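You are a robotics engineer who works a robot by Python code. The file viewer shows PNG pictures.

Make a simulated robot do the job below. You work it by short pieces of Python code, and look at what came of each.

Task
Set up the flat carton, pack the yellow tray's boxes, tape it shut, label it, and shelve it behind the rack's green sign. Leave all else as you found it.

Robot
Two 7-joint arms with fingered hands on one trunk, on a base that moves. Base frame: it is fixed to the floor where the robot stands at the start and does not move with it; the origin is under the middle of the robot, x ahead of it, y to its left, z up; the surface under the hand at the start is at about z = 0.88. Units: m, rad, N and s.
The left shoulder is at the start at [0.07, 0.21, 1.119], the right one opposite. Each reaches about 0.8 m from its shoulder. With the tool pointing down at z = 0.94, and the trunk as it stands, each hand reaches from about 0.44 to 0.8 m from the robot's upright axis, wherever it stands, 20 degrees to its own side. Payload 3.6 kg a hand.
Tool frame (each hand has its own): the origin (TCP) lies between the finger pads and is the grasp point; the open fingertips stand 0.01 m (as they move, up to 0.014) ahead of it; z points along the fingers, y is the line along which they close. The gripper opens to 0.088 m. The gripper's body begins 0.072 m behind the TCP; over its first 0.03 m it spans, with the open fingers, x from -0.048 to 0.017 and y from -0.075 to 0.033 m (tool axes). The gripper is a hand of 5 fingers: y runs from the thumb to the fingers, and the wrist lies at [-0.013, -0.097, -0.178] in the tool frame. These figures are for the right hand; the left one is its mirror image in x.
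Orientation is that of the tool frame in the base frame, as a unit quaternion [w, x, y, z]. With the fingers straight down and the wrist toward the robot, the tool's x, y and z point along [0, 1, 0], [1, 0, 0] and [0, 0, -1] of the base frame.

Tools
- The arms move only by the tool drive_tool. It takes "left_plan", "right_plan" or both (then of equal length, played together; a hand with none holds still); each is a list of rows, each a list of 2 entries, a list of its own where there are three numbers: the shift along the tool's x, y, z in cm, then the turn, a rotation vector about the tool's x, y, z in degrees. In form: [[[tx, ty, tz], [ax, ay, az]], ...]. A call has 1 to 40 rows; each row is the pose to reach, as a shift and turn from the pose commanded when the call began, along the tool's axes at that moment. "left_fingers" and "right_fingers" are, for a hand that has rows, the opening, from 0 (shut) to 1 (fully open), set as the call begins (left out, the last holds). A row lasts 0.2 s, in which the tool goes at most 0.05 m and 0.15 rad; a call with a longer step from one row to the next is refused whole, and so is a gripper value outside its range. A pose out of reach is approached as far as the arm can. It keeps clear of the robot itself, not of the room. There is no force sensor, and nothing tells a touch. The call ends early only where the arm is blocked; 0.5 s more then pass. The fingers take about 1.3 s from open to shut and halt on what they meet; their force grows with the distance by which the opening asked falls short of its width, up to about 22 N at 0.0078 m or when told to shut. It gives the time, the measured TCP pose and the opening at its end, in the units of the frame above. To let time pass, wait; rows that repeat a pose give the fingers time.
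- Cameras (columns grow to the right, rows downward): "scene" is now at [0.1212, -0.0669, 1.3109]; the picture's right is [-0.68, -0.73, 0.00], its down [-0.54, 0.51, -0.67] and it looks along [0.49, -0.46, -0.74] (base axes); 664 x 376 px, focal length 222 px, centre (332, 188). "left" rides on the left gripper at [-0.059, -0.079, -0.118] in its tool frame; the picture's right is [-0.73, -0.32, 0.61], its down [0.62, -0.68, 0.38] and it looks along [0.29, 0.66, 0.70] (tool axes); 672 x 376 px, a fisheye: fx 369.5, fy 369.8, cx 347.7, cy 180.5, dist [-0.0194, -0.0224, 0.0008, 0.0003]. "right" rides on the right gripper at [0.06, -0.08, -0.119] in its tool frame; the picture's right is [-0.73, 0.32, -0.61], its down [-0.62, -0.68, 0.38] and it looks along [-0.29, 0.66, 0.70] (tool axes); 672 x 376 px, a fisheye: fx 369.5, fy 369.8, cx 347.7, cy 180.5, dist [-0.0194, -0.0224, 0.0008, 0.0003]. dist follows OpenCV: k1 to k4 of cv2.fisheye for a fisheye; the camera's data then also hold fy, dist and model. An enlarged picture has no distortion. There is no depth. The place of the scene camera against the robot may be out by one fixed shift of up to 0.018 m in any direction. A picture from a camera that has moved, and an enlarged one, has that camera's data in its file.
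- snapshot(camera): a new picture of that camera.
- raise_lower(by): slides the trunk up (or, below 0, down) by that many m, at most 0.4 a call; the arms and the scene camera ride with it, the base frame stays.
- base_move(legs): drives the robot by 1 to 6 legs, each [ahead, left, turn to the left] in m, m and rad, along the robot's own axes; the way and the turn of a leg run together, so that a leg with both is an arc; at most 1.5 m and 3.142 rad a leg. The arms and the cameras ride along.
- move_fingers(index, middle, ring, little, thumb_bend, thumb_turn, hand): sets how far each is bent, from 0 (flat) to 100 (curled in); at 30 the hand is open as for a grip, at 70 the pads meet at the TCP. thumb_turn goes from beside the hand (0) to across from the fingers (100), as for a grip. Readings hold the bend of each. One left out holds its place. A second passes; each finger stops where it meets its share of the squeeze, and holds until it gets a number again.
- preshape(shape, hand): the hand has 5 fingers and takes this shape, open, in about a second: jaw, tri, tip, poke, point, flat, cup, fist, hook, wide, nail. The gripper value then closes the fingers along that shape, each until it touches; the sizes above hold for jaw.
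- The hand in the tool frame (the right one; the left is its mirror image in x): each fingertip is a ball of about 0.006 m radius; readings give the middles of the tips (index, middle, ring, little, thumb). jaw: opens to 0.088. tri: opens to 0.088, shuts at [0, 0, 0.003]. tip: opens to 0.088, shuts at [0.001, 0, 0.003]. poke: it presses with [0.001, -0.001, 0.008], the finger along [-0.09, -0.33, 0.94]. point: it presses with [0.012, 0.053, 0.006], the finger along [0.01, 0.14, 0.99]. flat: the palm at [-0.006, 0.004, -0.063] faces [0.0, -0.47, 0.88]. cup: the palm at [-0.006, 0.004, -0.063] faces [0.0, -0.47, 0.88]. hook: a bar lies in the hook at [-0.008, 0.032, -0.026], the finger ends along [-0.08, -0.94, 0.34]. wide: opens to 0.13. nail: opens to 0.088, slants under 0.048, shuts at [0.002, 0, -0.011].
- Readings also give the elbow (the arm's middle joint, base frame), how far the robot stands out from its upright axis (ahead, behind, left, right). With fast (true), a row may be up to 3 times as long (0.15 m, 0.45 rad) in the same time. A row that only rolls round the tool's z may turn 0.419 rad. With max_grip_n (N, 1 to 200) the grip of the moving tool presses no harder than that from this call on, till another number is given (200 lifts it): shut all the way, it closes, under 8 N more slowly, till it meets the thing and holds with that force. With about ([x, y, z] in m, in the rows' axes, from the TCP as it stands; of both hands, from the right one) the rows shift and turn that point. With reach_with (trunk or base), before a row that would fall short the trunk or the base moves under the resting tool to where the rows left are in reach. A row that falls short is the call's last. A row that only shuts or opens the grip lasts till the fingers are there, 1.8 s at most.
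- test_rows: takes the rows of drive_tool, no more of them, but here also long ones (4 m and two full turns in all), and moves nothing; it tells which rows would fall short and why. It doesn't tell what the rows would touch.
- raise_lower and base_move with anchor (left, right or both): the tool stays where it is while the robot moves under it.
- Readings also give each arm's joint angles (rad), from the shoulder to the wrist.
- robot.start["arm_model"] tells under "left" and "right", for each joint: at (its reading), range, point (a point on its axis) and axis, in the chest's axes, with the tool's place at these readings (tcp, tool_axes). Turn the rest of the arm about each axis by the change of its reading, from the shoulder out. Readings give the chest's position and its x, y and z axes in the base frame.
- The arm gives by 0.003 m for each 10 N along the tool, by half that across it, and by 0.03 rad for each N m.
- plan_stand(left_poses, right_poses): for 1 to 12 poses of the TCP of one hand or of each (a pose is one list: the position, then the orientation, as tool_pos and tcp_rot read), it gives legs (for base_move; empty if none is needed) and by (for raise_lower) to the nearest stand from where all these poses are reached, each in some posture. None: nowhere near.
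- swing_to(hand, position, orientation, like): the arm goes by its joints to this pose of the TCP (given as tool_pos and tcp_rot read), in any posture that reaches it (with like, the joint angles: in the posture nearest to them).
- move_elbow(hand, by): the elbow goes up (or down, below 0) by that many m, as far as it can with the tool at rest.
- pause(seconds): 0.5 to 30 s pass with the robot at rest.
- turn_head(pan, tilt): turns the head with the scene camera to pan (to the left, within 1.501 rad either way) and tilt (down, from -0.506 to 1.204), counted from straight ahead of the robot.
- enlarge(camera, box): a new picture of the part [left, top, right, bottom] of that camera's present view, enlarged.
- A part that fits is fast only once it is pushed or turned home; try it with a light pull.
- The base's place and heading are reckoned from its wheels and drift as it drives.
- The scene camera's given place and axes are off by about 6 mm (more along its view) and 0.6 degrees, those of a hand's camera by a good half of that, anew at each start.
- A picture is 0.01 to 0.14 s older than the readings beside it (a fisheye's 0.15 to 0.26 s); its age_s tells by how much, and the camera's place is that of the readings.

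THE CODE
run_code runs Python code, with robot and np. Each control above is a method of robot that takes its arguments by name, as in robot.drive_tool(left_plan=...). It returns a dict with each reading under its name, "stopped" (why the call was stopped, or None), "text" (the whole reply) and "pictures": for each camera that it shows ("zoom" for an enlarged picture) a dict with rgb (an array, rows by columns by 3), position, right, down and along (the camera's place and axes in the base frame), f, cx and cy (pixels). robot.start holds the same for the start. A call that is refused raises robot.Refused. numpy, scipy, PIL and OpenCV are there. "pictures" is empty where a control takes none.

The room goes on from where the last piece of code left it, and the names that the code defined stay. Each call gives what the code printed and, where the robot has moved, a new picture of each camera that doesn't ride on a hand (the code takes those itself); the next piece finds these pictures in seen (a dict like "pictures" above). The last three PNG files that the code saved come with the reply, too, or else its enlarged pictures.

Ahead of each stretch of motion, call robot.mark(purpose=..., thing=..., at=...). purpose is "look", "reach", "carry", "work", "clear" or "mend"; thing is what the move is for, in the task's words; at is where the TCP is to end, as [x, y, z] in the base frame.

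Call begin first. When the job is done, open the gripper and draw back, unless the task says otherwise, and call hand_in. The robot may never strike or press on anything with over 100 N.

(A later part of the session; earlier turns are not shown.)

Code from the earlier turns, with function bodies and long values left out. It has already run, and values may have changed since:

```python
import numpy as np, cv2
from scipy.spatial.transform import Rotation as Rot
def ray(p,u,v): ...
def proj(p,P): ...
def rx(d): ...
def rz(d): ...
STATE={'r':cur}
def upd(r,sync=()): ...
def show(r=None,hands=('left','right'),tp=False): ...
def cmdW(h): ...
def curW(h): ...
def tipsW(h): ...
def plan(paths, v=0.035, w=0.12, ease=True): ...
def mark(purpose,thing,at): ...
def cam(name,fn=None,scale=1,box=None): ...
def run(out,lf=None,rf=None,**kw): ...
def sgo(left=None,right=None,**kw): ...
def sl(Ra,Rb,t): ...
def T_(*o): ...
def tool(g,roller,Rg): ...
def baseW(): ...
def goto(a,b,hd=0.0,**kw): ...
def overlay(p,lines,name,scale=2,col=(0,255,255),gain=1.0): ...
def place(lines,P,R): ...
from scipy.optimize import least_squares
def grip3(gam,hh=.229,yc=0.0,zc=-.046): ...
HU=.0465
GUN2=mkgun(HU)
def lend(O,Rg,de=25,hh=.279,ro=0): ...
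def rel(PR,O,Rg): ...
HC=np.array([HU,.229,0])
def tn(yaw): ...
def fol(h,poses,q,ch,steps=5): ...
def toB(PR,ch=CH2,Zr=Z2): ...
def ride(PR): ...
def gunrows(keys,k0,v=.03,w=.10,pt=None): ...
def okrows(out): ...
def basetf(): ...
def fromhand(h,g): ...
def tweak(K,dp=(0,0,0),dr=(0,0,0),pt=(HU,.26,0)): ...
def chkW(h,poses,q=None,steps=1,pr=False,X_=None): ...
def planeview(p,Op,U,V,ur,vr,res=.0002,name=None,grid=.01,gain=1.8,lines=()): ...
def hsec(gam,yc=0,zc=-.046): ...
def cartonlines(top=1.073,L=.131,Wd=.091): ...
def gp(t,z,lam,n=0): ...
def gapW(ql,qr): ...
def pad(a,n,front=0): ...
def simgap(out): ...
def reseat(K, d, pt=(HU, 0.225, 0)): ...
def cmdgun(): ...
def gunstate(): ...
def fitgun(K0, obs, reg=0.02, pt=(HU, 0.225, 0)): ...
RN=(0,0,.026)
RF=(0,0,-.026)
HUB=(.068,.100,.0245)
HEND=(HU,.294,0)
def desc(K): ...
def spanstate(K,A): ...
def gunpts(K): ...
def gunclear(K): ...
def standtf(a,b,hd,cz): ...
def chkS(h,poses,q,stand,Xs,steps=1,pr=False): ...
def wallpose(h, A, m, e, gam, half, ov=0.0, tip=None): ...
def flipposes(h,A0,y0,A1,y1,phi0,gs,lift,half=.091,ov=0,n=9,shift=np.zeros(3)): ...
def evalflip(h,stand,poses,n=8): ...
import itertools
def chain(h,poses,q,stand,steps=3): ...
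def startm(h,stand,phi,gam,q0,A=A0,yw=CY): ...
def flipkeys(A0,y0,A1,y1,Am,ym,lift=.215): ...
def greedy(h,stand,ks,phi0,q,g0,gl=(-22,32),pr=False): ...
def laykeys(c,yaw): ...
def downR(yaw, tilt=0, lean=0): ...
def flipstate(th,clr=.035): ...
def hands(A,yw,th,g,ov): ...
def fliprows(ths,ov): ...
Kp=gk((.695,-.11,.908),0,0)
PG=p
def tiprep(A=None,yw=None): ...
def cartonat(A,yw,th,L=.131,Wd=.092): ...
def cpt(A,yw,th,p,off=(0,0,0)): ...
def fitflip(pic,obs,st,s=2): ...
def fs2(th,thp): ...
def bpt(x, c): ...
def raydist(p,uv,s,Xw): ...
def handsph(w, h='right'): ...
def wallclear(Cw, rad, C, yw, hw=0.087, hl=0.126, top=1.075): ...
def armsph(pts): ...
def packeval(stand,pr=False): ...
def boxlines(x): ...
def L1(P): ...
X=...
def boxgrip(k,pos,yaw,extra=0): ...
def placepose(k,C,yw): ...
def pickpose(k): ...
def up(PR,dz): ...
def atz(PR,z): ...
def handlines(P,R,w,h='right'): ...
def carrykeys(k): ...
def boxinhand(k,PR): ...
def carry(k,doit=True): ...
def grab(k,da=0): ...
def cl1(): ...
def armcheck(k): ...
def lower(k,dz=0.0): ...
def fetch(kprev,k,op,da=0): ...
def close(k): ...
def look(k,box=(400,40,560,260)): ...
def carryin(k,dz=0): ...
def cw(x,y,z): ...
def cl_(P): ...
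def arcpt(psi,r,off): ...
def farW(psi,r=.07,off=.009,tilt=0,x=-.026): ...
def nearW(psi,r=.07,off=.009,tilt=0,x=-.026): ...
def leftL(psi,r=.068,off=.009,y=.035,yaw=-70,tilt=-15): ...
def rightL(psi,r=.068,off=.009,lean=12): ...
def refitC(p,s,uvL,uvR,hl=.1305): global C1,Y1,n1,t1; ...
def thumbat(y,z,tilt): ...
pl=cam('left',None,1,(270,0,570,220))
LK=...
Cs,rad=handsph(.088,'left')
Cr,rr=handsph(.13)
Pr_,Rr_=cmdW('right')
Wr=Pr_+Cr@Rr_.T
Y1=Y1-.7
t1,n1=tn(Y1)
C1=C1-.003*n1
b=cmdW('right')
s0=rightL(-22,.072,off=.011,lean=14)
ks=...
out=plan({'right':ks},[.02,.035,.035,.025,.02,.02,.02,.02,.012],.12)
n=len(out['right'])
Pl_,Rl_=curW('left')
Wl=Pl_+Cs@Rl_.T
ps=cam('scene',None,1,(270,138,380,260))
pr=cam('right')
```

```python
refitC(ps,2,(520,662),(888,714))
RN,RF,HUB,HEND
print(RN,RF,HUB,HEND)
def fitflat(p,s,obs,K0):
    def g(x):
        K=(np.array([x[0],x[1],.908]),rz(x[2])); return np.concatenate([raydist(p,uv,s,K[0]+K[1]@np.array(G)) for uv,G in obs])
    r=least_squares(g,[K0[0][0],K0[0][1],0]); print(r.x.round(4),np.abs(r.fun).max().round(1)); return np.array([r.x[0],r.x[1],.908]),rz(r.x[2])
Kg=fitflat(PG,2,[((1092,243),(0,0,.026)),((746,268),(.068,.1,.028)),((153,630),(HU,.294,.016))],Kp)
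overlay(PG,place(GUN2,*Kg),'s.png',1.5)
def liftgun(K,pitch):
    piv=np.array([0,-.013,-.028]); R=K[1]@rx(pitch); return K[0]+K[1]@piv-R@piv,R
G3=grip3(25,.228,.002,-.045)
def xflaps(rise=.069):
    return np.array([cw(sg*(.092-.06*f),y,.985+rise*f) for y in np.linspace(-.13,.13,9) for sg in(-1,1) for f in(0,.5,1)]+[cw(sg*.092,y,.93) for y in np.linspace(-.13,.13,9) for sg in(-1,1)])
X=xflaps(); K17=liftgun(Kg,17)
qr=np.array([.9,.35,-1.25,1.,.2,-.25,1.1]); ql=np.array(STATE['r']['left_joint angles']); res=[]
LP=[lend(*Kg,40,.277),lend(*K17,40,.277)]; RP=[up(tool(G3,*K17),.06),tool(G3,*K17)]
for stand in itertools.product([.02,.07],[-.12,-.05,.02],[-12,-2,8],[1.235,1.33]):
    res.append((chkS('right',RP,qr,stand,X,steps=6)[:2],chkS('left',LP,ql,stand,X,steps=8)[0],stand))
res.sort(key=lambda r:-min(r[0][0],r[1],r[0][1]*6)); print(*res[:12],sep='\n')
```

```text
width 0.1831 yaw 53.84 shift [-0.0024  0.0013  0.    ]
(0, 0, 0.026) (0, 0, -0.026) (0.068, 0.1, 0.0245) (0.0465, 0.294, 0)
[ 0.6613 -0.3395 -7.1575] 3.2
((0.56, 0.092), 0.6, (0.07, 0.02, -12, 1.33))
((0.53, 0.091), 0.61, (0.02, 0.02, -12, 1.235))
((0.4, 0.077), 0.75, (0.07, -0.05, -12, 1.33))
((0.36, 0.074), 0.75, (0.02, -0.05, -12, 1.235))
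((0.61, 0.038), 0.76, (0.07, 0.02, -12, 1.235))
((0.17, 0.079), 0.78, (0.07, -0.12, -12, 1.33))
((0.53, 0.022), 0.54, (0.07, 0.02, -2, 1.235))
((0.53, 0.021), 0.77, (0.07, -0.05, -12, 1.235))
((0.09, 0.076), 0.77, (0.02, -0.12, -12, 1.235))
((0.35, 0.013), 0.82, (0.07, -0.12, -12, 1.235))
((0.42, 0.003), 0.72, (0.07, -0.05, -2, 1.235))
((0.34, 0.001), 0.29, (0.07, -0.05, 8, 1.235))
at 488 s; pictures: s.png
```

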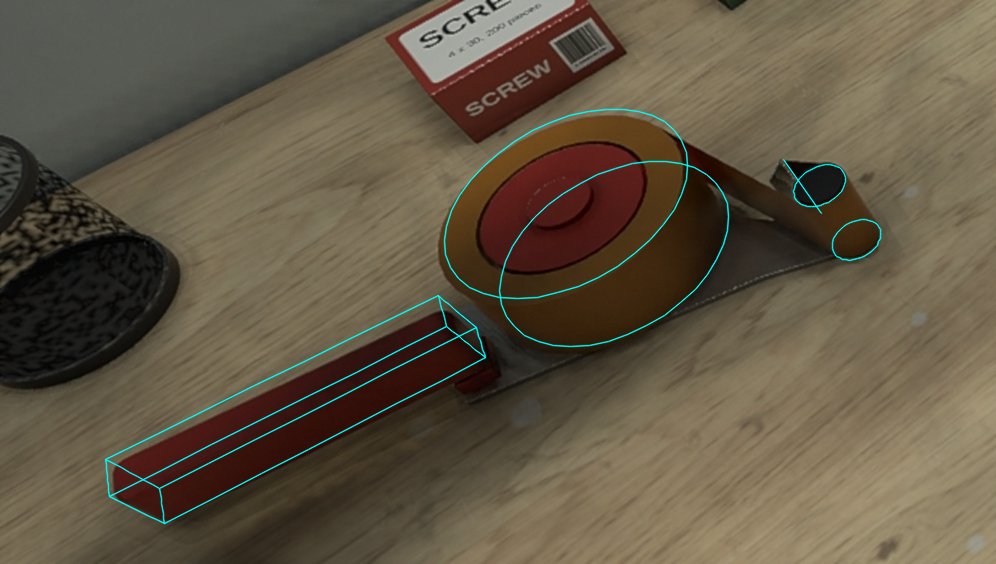

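```python
GS_=(.07,.0,-12,1.33); f_,fx_,ch_=standtf(*GS_); b0,h0=baseW(); Zr=rz(np.degrees(h0)); B0=b0*[1,1,0]
Lb=f_(lend(*Kg,40,.277)); Rb=f_(tool(G3,*K17))
parkL=(B0+Zr@np.array([.62,.15,1.10]),Zr@Lb[1]); parkR=(B0+Zr@np.array([.55,-.14,1.13]),Zr@sl(Rb[1],Zr.T@cmdW('right')[1],.25))
bl=cmdW('left'); br=cmdW('right')
out=plan({'left':[(bl[0]+[0,0,.025]+n1*.004,bl[1]),(bl[0]+[0,0,.07]+n1*.03,bl[1]),parkL],'right':[(br[0]+[0,0,.025]-n1*.004,br[1]),(br[0]+[0,0,.075]-n1*.025,br[1]),parkR]},[.015,.025,.035],.12)
print(len(out['left']),parkL[0],parkR[0],[chkW(h,out[h],X_=X*[1,1,0])[0] for h in out],simgap(out),okrows(out))
print([cl_(P+R@np.array([0,-.04,0])).round(3).tolist() for P,R in out['left']])
assert okrows(out)
mark('clear','carton flaps',parkR[0]); run(out,lf=.55)
ps=cam('scene',None,1,(270,138,380,260)); overlay(ps,cl1(),'s.png',1.5,gain=1.5)
mark('reach','tape gun',lend(*Kg,40,.277)[0])
upd(robot.preshape(shape='jaw',hand='right')); show()
```

```text
18 [ 0.5886 -0.385   1.1   ] [ 0.3907 -0.6083  1.13  ] [0.41, 0.34] [0.05, 0.056, 0.071, 0.092, 0.11, 0.13, 0.15, 0.17, 0.189, 0.2, 0.21, 0.22, 0.229, 0.238, 0.245, 0.252, 0.258, 0.261] True
[[0.111, -0.007, 0.971], [0.113, -0.007, 0.986], [0.122, -0.008, 1.007], [0.136, -0.008, 1.029], [0.144, -0.009, 1.038], [0.149, -0.011, 1.045], [0.153, -0.013, 1.052], [0.157, -0.014, 1.058], [0.16, -0.015, 1.064], [0.163, -0.016, 1.069], [0.165, -0.016, 1.075], [0.166, -0.016, 1.08], [0.167, -0.016, 1.084], [0.167, -0.015, 1.089], [0.167, -0.013, 1.092], [0.166, -0.011, 1.096], [0.164, -0.009, 1.099], [0.163, -0.007, 1.1]]
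t 494.1 stopped None base [-0.0424, -0.2246, -0.546] chest [-0.0285 -0.2271  1.3288]
left W [ 0.5853 -0.3864  1.1005] err mm [-3.3 -1.4  0.5] deg [-0.2  0.1 -0. ] w 0.0483 bend [48.0, 48.0, 48.0, 48.0, 49.0, 100.0] q [0.698, 0.717, -0.641, 1.585, 1.21, -0.789, 0.798] elb [0.37 0.02 1.16]
right W [ 0.3876 -0.6093  1.1298] err mm [-3.1 -1.  -0.2] deg [ 0.1 -0.2  0.2] w 0.088 bend [28.0, 28.0, 26.0, 26.0, 28.0, 98.0] q [1.806, 0.906, -2.086, 2.143, 0.414, -0.932, 1.892] elb [ 0.01 -0.74  1.36]
at 494 s; pictures: scene, s.png
```

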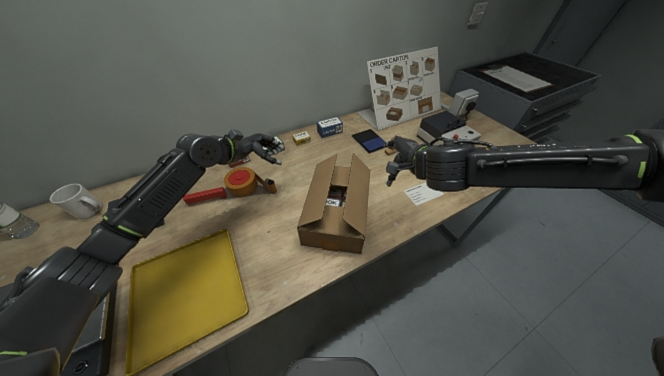

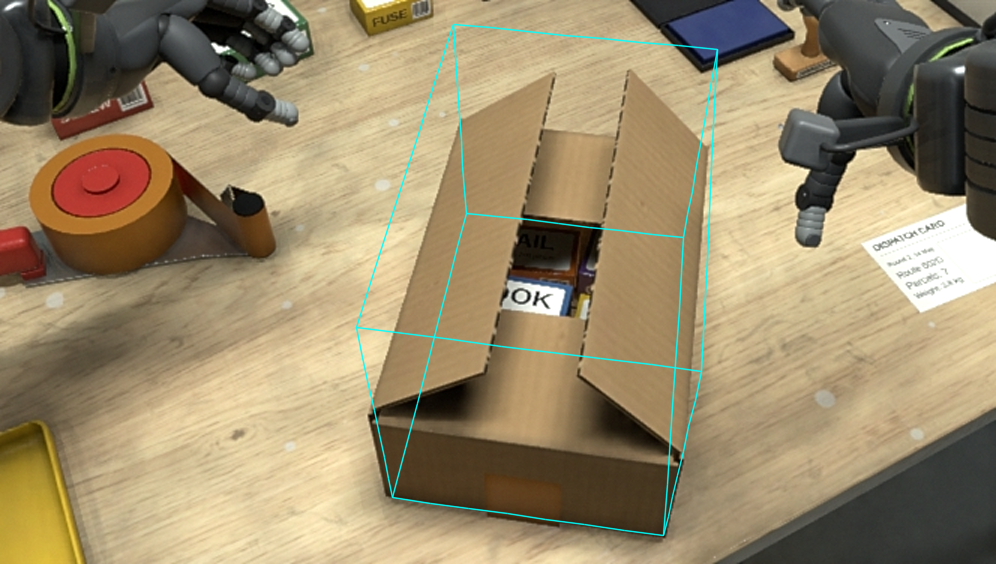

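```python
for uv,y in[((554,73),.124),((628,71),.124),((487,371),-.124),((581,374),-.124)]:
    o,d=ray(ps,uv[0]/1.5,uv[1]/1.5); s=(cw(0,y,0)-o)@t1/(d@t1); print(cl_(o+s*d).round(3))
goto(GS_[0],GS_[1],np.radians(GS_[2])); show()
p=cam('scene','s0.png',1.5)
uv=proj(p,Kg[0]+Kg[1]@np.array([.05,.15,0])); print(uv)
PG=cam('scene',None,1,(int(uv[0]-55),int(uv[1]-35),int(uv[0]+55),int(uv[1]+35))); overlay(PG,place(GUN2,*Kg),'s.png',2)
pl=cam('left'); overlay(pl,place(GUN2,*Kg),'l.png',2,gain=1.3)
pr=cam('right'); overlay(pr,place(GUN2,*Kg),'r.png',2,gain=1.3)
```

```text
[0.019 0.124 1.043]
[-0.033  0.124  1.051]
[ 0.022 -0.124  1.04 ]
[-0.029 -0.124  1.049]
t 496.5 stopped None base [0.0645, -0.0074, -0.276] chest [ 0.0716 -0.0036  1.3301]
left W [0.7041 0.0082 1.0996] err mm [0. 0. 0.] deg [0. 0. 0.] w 0.0483 bend [48.0, 48.0, 48.0, 48.0, 49.0, 100.0] q [0.698, 0.717, -0.641, 1.585, 1.211, -0.789, 0.798] elb [0.39 0.34 1.16]
right W [ 0.5754 -0.26    1.1296] err mm [0. 0. 0.] deg [0. 0. 0.] w 0.0833 bend [30.0, 30.0, 30.0, 30.0, 29.0, 97.0] q [1.805, 0.906, -2.086, 2.143, 0.415, -0.932, 1.892] elb [ 0.24 -0.49  1.36]
[344.7924 182.6778]
at 496 s; pictures: scene, s.png, l.png, r.png
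```

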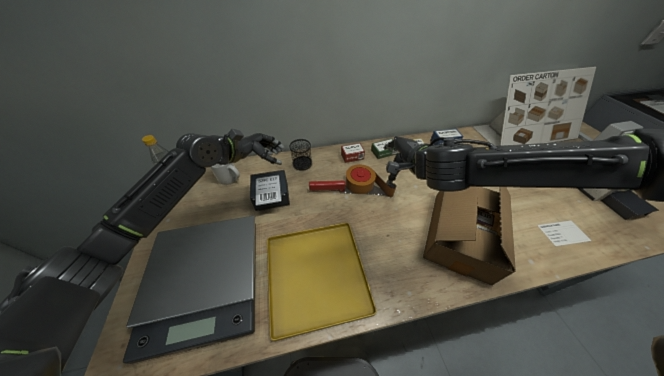

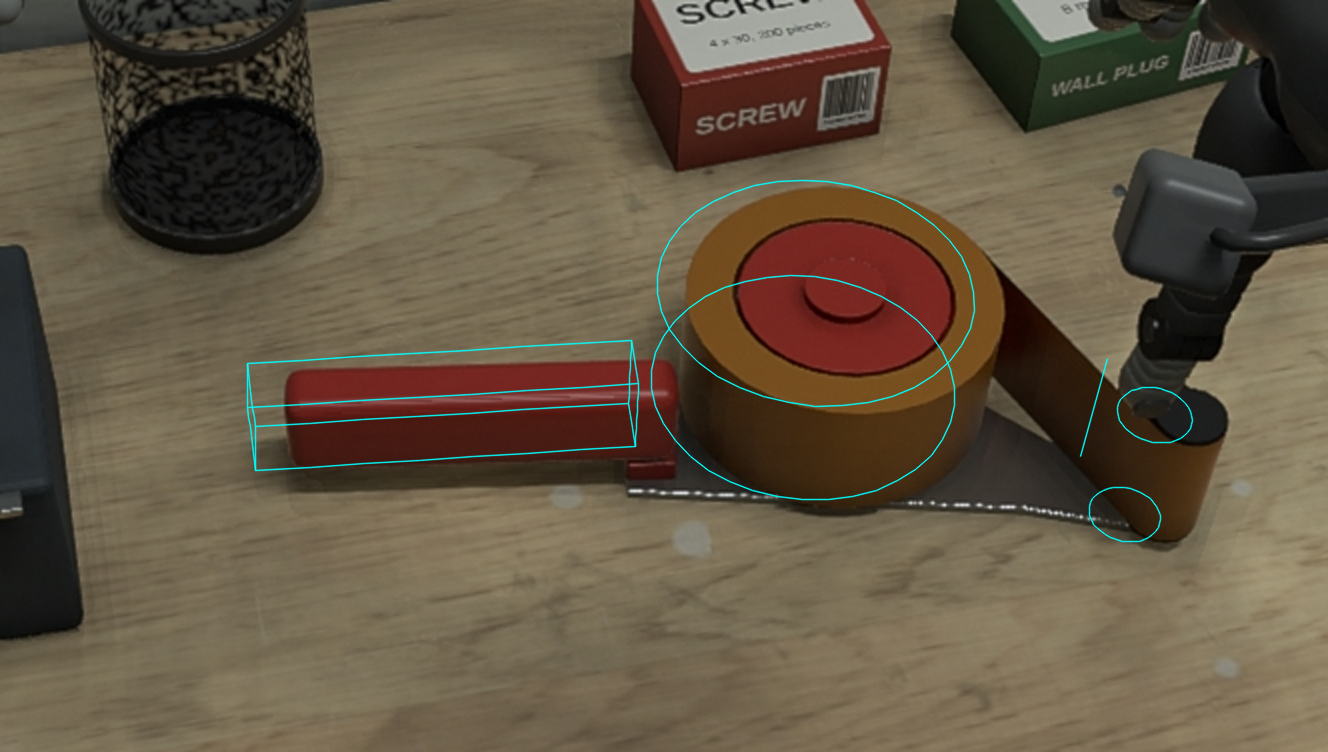

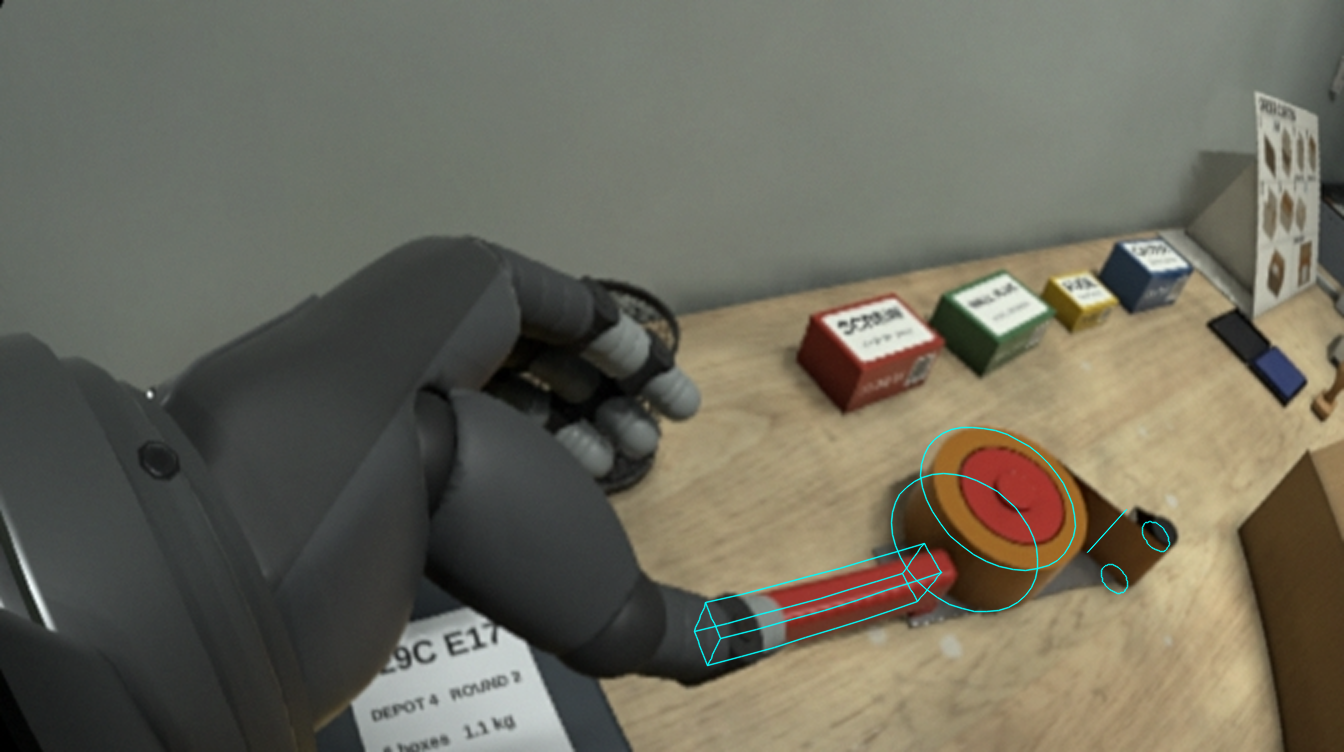

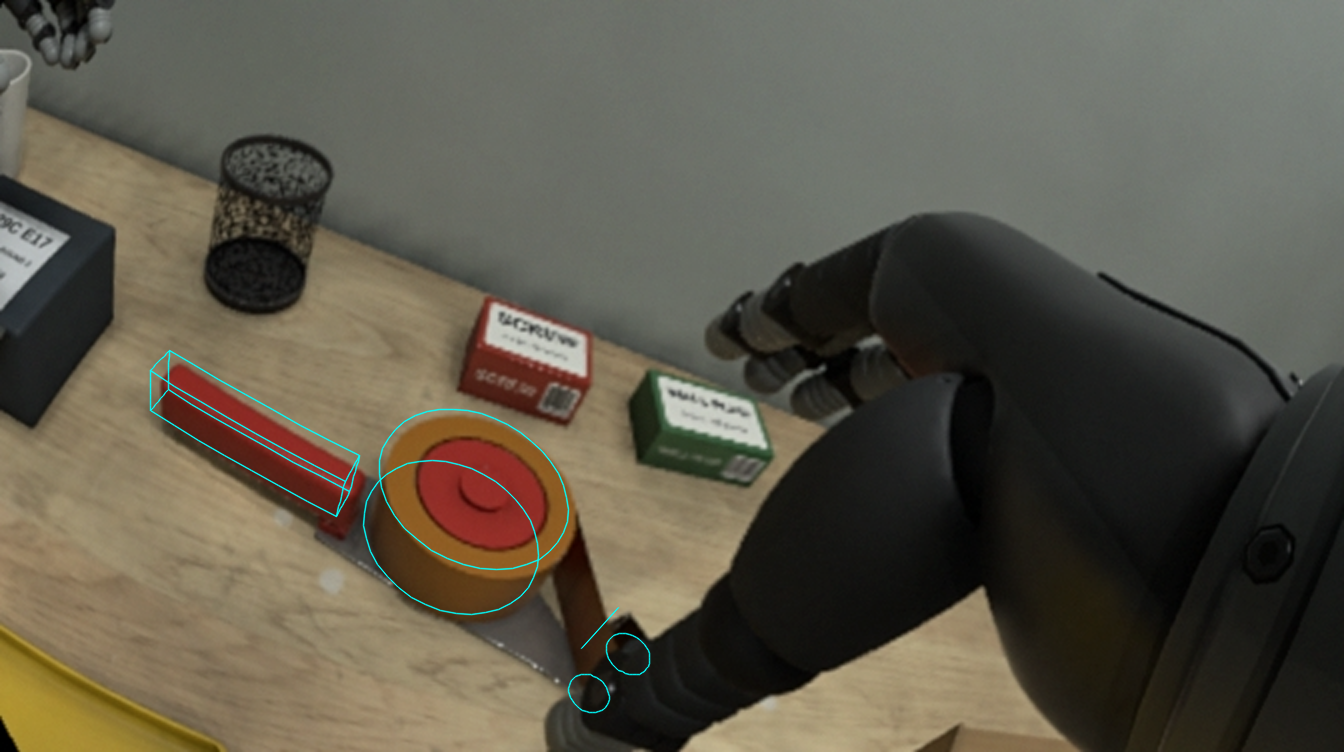

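```python
Kg=fitgun(Kg,[(PG,2,(845,297),HUB),(PG,2,(1190,417),RN),(PG,2,(287,388),(HU,.294,.016)),(pl,2,(1011,494),HUB),(pl,2,(1157,527),RN),(pr,2,(482,494),HUB),(pr,2,(173,372),(HU,.294,.016))],reg=.05)
print(Kg[0],np.degrees(Rot.from_matrix(Kg[1]).as_rotvec()))
yw=np.degrees(np.arctan2(-Kg[1][0,1],Kg[1][1,1])); hc=Kg[0]+Kg[1]@np.array([HU,.277,0]); print(hc)
Kg=(hc*[1,1,0]+[0,0,.908]-rz(yw)@np.array([HU,.277,0]),rz(yw))
Lg=lend(*Kg,42,.275); zt=Lg[1][:,2]
Cs,rad=handsph(.05,'left'); Wl=Lg[0]+Cs@Lg[1].T; print('lowest',(Wl[:,2]-rad).min(),'dispenser gap',min(np.linalg.norm(np.maximum(np.maximum([.66,.005,.88]-w,w-[.82,.12,.956]),0))-r for w,r in zip(Wl,rad)))
out=plan({'left':[(Lg[0]-zt*.03+[0,0,.05],Lg[1]),(Lg[0]-zt*.02+[0,0,.012],Lg[1]),Lg]},[.04,.025,.01]); assert okrows(out)
run(out); show(hands=('left',),tp=True)
pl=cam('left'); overlay(pl,place(GUN2,*Kg),'l.png',1.5,gain=1.3)
pr=cam('right',None,1,(20,130,220,300)); overlay(pr,place(GUN2,*Kg),'r.png',1.5,gain=1.3)
```

```text
fit [-0.0036 -0.011  -0.0007] [1.9 4.2 1.6] res mm [0.5 1.9 1.8 2.  2.2 5.4 1.6]
[ 0.6621 -0.3519  0.903 ] [ 2.1676  4.0709 -5.5944]
[ 0.7357 -0.0808  0.9091]
lowest 0.8844380923464025 dispenser gap -0.017
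t 499.0 stopped None base [0.0645, -0.0075, -0.276] chest [ 0.0674 -0.0088  1.3287]
left W [ 0.7402 -0.0844  0.9127] err mm [ 4.7 -1.6  1.7] deg [ 3.3 -0.2  0.4] w 0.0485 bend [48.0, 48.0, 48.0, 48.0, 49.0, 100.0] q [0.756, 0.229, -0.754, 0.77, 1.264, -0.459, 0.286] elb [0.41 0.18 1.12]
  tips [[0.7689, -0.0925, 0.9141], [0.77, -0.0826, 0.9037], [0.7728, -0.071, 0.8964], [0.7755, -0.0563, 0.8951], [0.7085, -0.0829, 0.9119]]
at 499 s; pictures: scene, l.png, r.png
```

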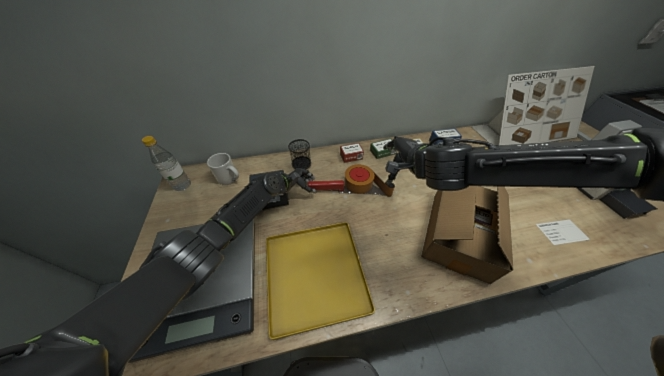

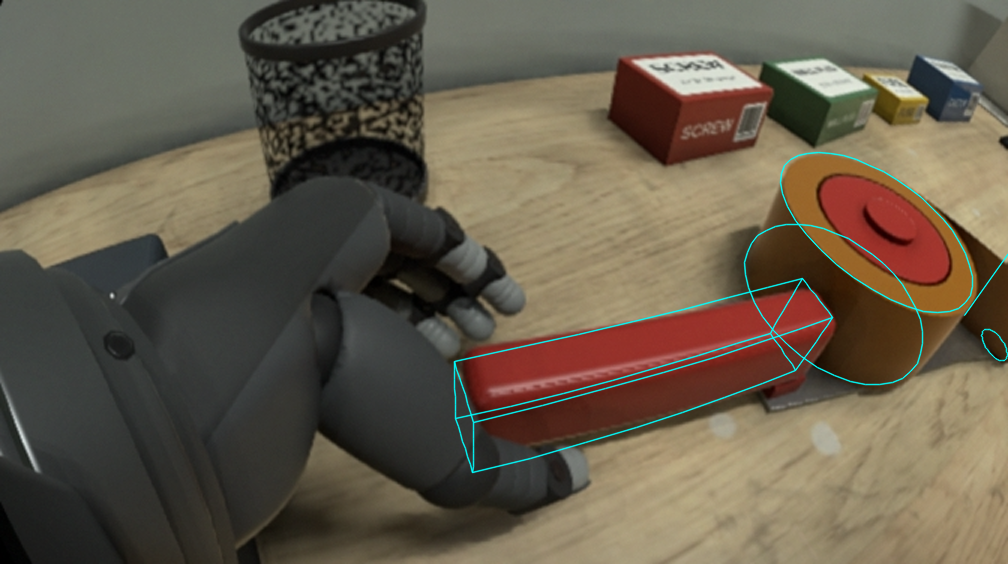

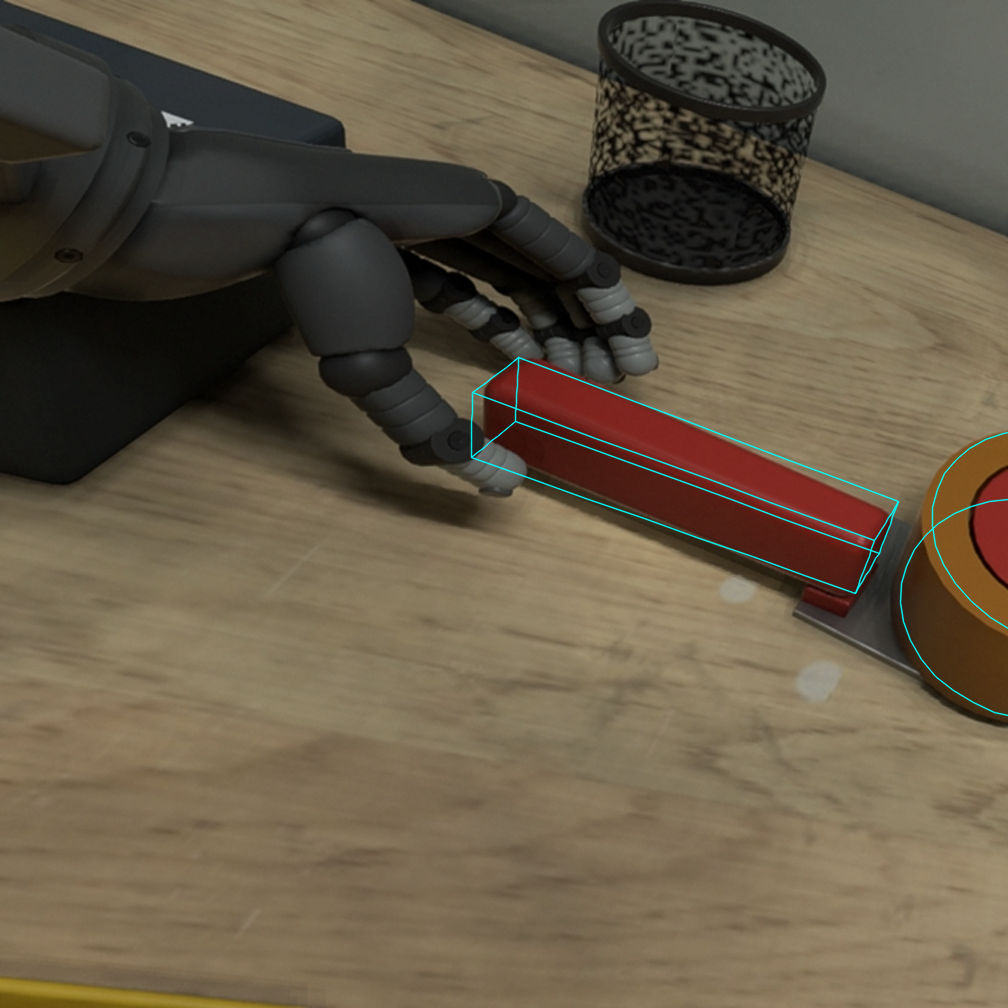

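```python
for de in(55,62,70):
    Lg=lend(*Kg,de,.272); Wl=Lg[0]+Cs@Lg[1].T; print(de,(Wl[:,2]-rad).min().round(4),round(min(np.linalg.norm(np.maximum(np.maximum([.66,.005,.88]-w,w-[.82,.12,.956]),0))-r for w,r in zip(Wl,rad)),3))
DE=64; Lg=lend(*Kg,DE,.272); Lg=(Lg[0]+[-.002,0,0],Lg[1])
mark('mend','tape gun',Lg[0]); sgo(left=[Lg],w=.1); show(hands=('left',),tp=True)
p=cam('scene','s.png',2,(235,150,345,220))
pr=cam('right',None,1,(0,70,200,290)); overlay(pr,place(GUN2,*Kg),'r.png',1.5,gain=1.3)
```

```text
55 0.8897 -0.003
62 0.8919 0.009
70 0.8948 0.022
t 500.6 stopped None base [0.0645, -0.0074, -0.276] chest [ 0.07   -0.0069  1.3286]
left W [ 0.7341 -0.0859  0.9116] err mm [ 0.9 -0.1  0.6] deg [ 0.1 -0.1 -0.3] w 0.0485 bend [48.0, 48.0, 48.0, 48.0, 49.0, 100.0] q [0.803, 0.246, -0.913, 0.948, 0.634, -0.658, 0.834] elb [0.42 0.18 1.13]
  tips [[0.7626, -0.0945, 0.9114], [0.7642, -0.0819, 0.9046], [0.7674, -0.0686, 0.9016], [0.7702, -0.0543, 0.9052], [0.7024, -0.0835, 0.9102]]
at 501 s; pictures: scene, s.png, r.png
```

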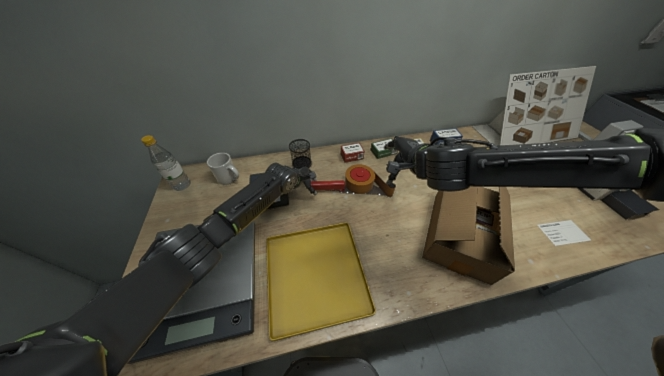

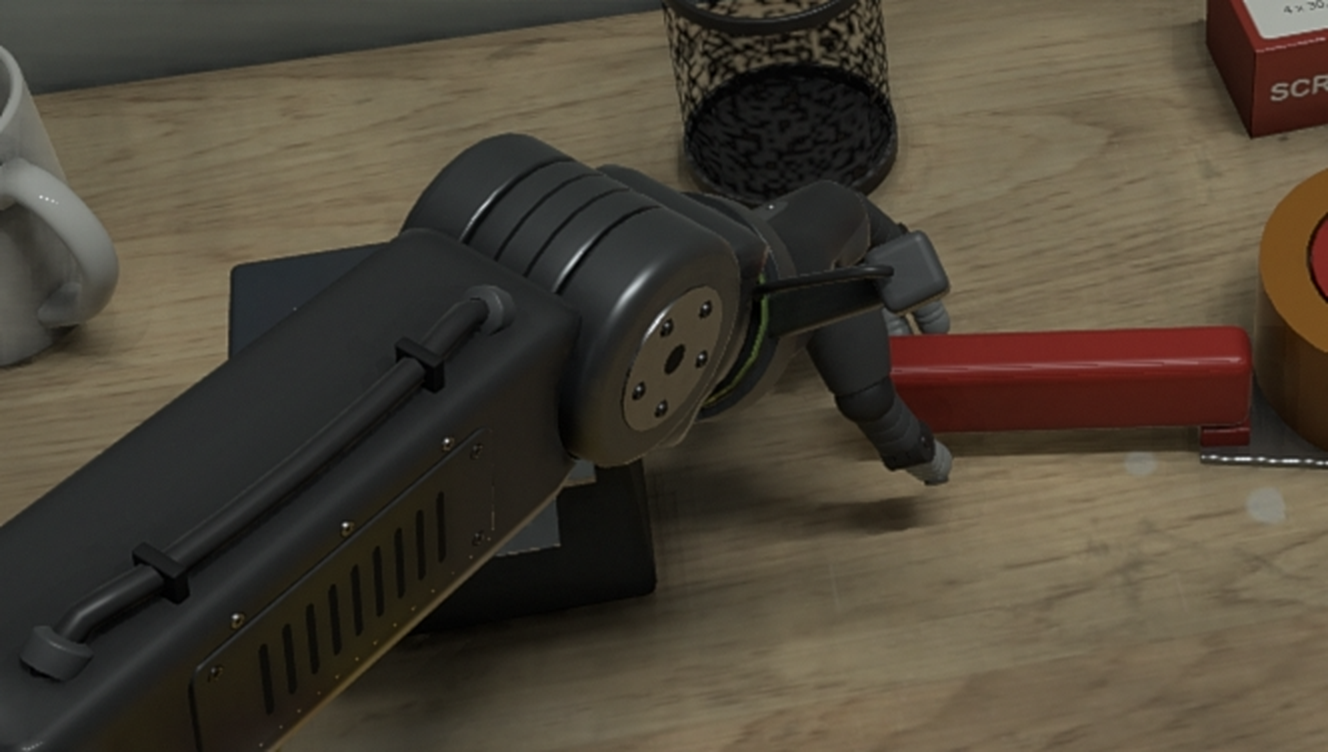

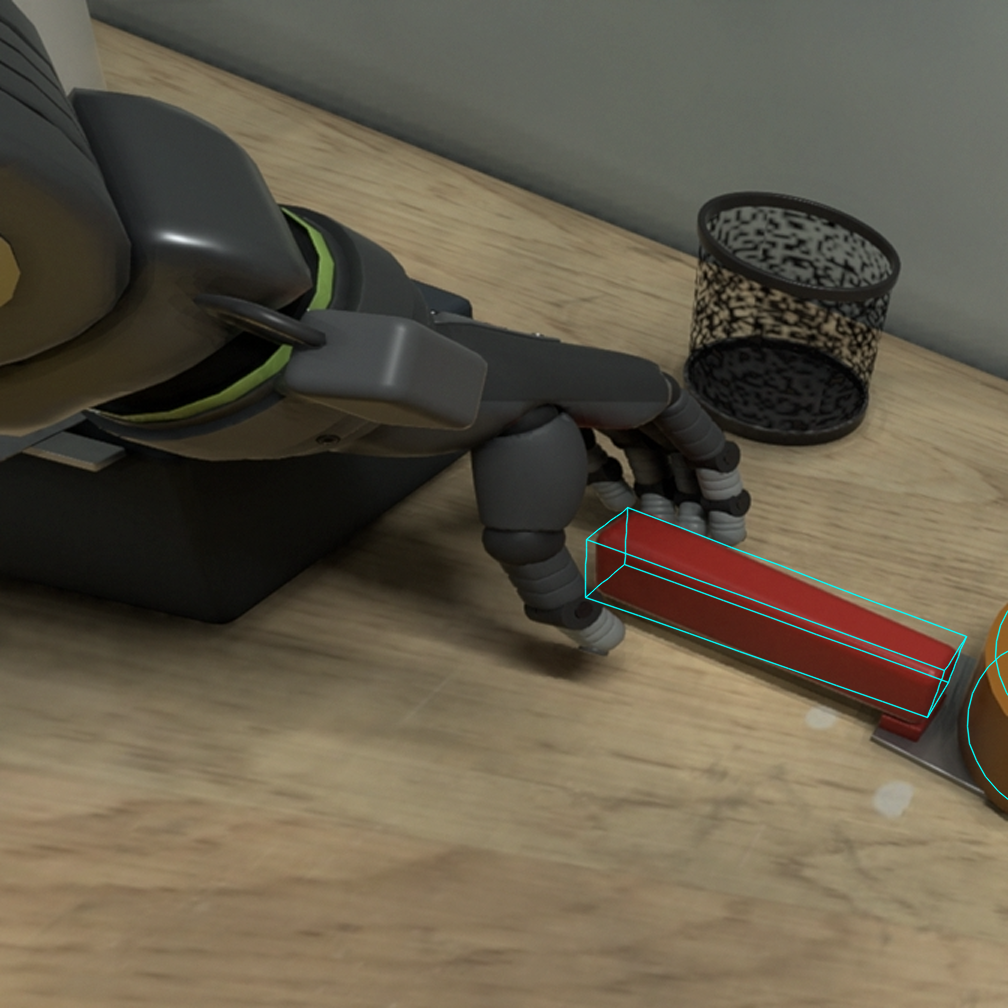

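```python
Lc=cmdW('left'); GL=rel(Lc,*Kg)
mark('work','tape gun',tool(GL,*liftgun(Kg,17))[0])
run({'left':[Lc]},lf=0.0); show(hands=('left',),tp=True)
assert .008<STATE['r']['left_width']<.026
ps_=[tool(GL,*liftgun(Kg,p_)) for p_ in(1.5,4.5,8.5,12.5,15.5,17)]
run({'left':ps_}); show(hands=('left',),tp=True); K=fromhand('left',GL)
PG=cam('scene',None,1,(285,135,405,210)); overlay(PG,place(GUN2,*K),'s.png',2)
pr=cam('right',None,1,(0,90,340,376)); overlay(pr,place(GUN2,*K),'r.png',1.5,gain=1.3)
pl=cam('left'); overlay(pl,place(GUN2,*K),'l.png',2,gain=1.3)
```

```text
t 503.4 stopped None base [0.0645, -0.0074, -0.276] chest [ 0.0701 -0.0072  1.3286]
left W [ 0.7341 -0.0863  0.9115] err mm [ 0.9 -0.5  0.5] deg [ 0.2 -0.2 -0.4] w 0.0145 bend [63.0, 63.0, 62.0, 68.0, 62.0, 100.0] q [0.803, 0.246, -0.913, 0.948, 0.635, -0.656, 0.831] elb [0.42 0.18 1.13]
  tips [[0.7465, -0.093, 0.9096], [0.7495, -0.0815, 0.9043], [0.7515, -0.0679, 0.9017], [0.7474, -0.0511, 0.9041], [0.7186, -0.0855, 0.9097]]
t 505.4 stopped None base [0.0645, -0.0074, -0.276] chest [ 0.07   -0.0069  1.3285]
left W [ 0.7309 -0.1104  0.9939] err mm [-0.2 -3.2  1. ] deg [ 0.3  0.5 -0.4] w 0.0154 bend [61.0, 62.0, 62.0, 68.0, 61.0, 100.0] q [0.963, 0.178, -0.976, 1.093, 0.433, -1.114, 0.941] elb [0.44 0.16 1.17]
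  tips [[0.746, -0.1132, 0.9903], [0.7457, -0.1031, 0.9897], [0.7484, -0.09, 0.9903], [0.7443, -0.0746, 0.9974], [0.7164, -0.1105, 0.9927]]
at 505 s; pictures: scene, s.png, r.png, l.png
```

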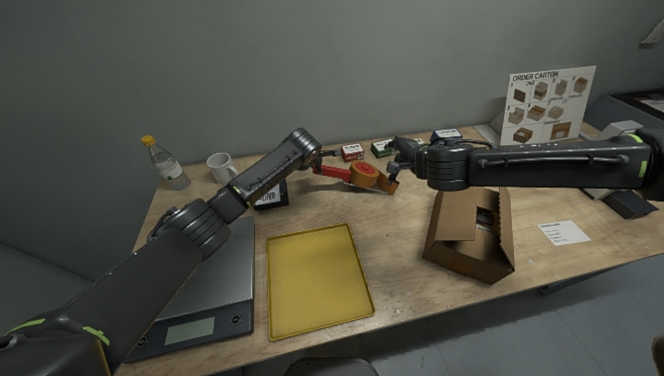

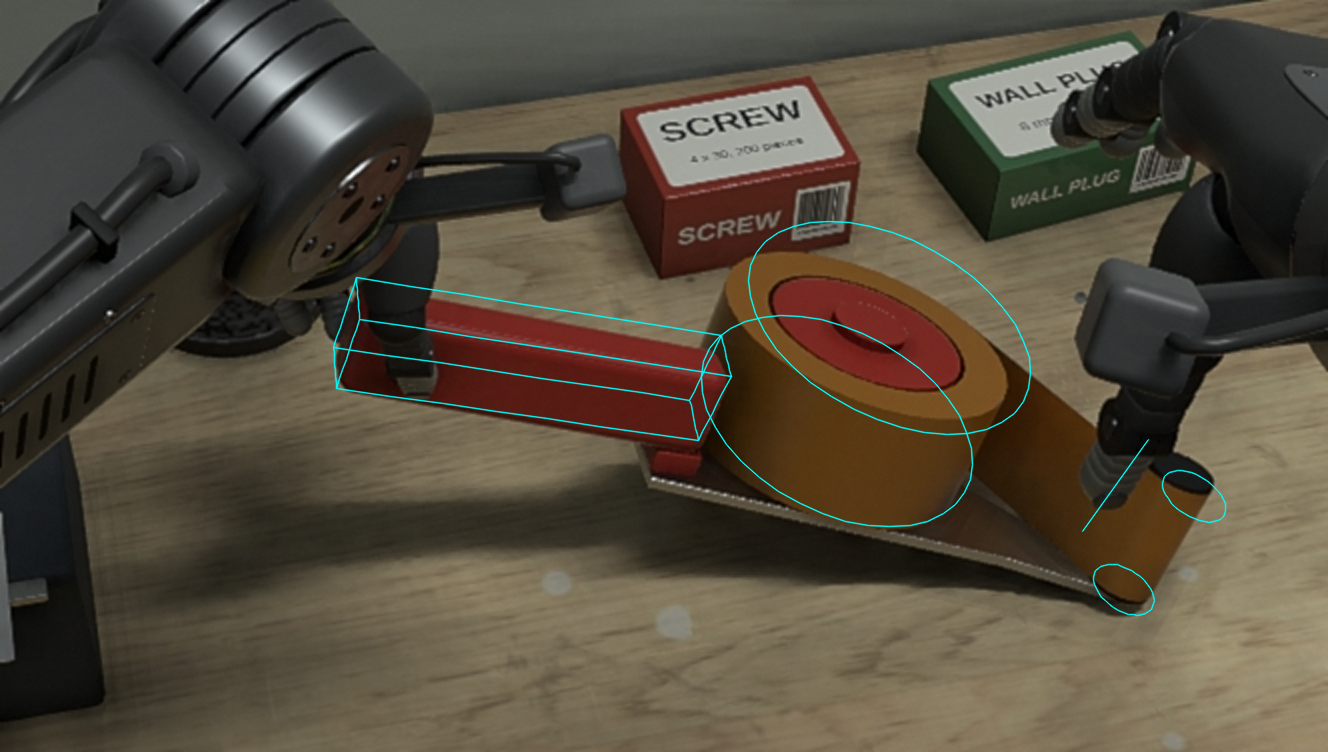

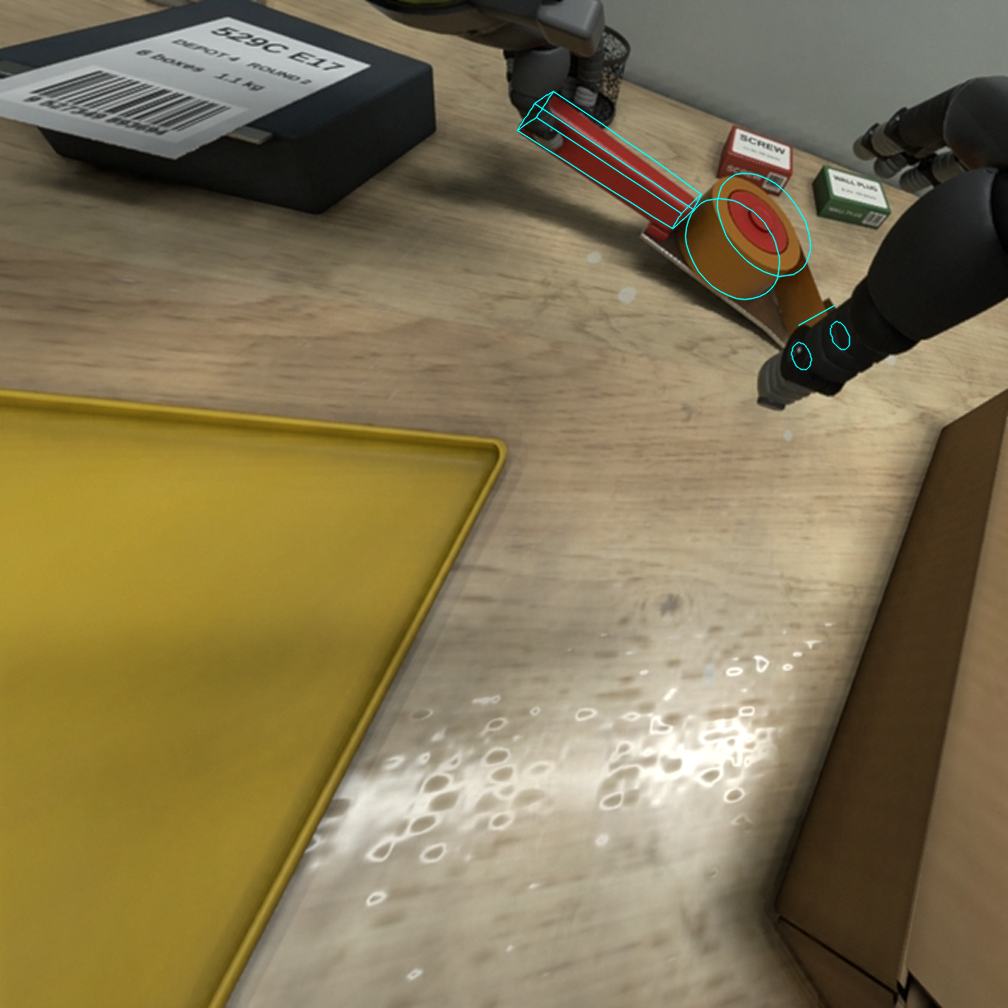

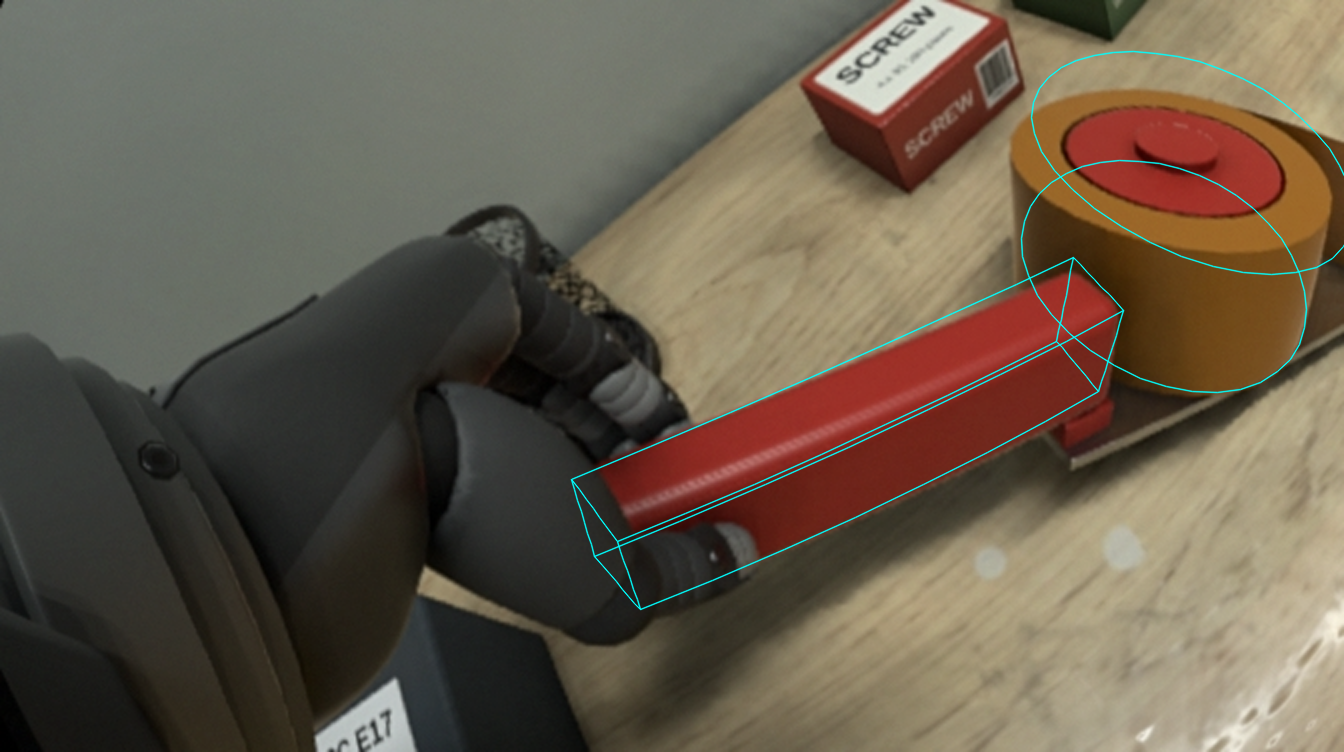

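```python
K=fitgun(K,[(PG,2,(866,334),HUB),(PG,2,(1182,473),RN),(PG,2,(1126,592),RF),(pl,2,(1172,162),HUB),(pr,1.5,(752,222),HUB)],reg=.03,pt=(HU,.272,0))
print(K[0],(K[0]+K[1]@HC))
overlay(PG,place(GUN2,*K),'s.png',2); overlay(pl,place(GUN2,*K),'l.png',1.5,gain=1.3)
Rg_=tool(G3,*K); print(Rg_[0],Rg_[1].round(2))
Cr,rr=handsph(.066); Cs,rad=handsph(.016,'left'); Pl_,Rl_=curW('left'); Wl=Pl_+Cs@Rl_.T
def handgap(PR): return round(float((np.linalg.norm((PR[0]+Cr@PR[1].T)[:,None]-Wl[None],axis=2)-rr[:,None]-rad[None]).min()),3)
zt=Rg_[1][:,2]; hd=K[1][:,1]
out=plan({'right':[(Rg_[0]-zt*.10-hd*.035+[-.02,0,0],Rg_[1]),(Rg_[0]-zt*.06-hd*.006,Rg_[1]),Rg_]},[.04,.025,.018]); n=len(out['right'])
print([handgap(x) for x in out['right']]); print(simgap({'left':[cmdW('left')]*n,'right':out['right']})); print(chkW('right',out['right'])[:2],okrows(out))
GP=gunpts(K); print([round(float((np.linalg.norm((P+Cr@R.T)[:,None]-GP[None],axis=2)-rr[:,None]).min()),3) for P,R in out['right']],((Rg_[0]+Cr@Rg_[1].T)[:,2]-rr).min())
```

```text
fit [-0.0001  0.0067 -0.0058] [-0.3 14.7 -0.9] res mm [1.9 0.8 0.9 2.6 3.7]
[ 0.6562 -0.3578  0.9208] [ 0.7285 -0.1423  0.9751]
[ 0.7354 -0.1311  0.932 ] [[ 0.12  0.97  0.2 ]
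 [ 0.95 -0.17  0.26]
 [ 0.29  0.16 -0.94]]
[0.086, 0.074, 0.058, 0.045, 0.019, 0.001, -0.003, -0.009, -0.01, -0.011, -0.006, -0.001]
[0.089, 0.059, 0.038, 0.026, 0.004, -0.017, -0.025, -0.019, -0.02, -0.022, -0.02, -0.016]
(0.47, 0.108) True
[0.153, 0.115, 0.082, 0.056, 0.038, 0.025, 0.016, 0.015, 0.018, 0.011, -0.005, -0.009] 0.9170033970913519
at 505 s; pictures: scene, s.png, l.png
```

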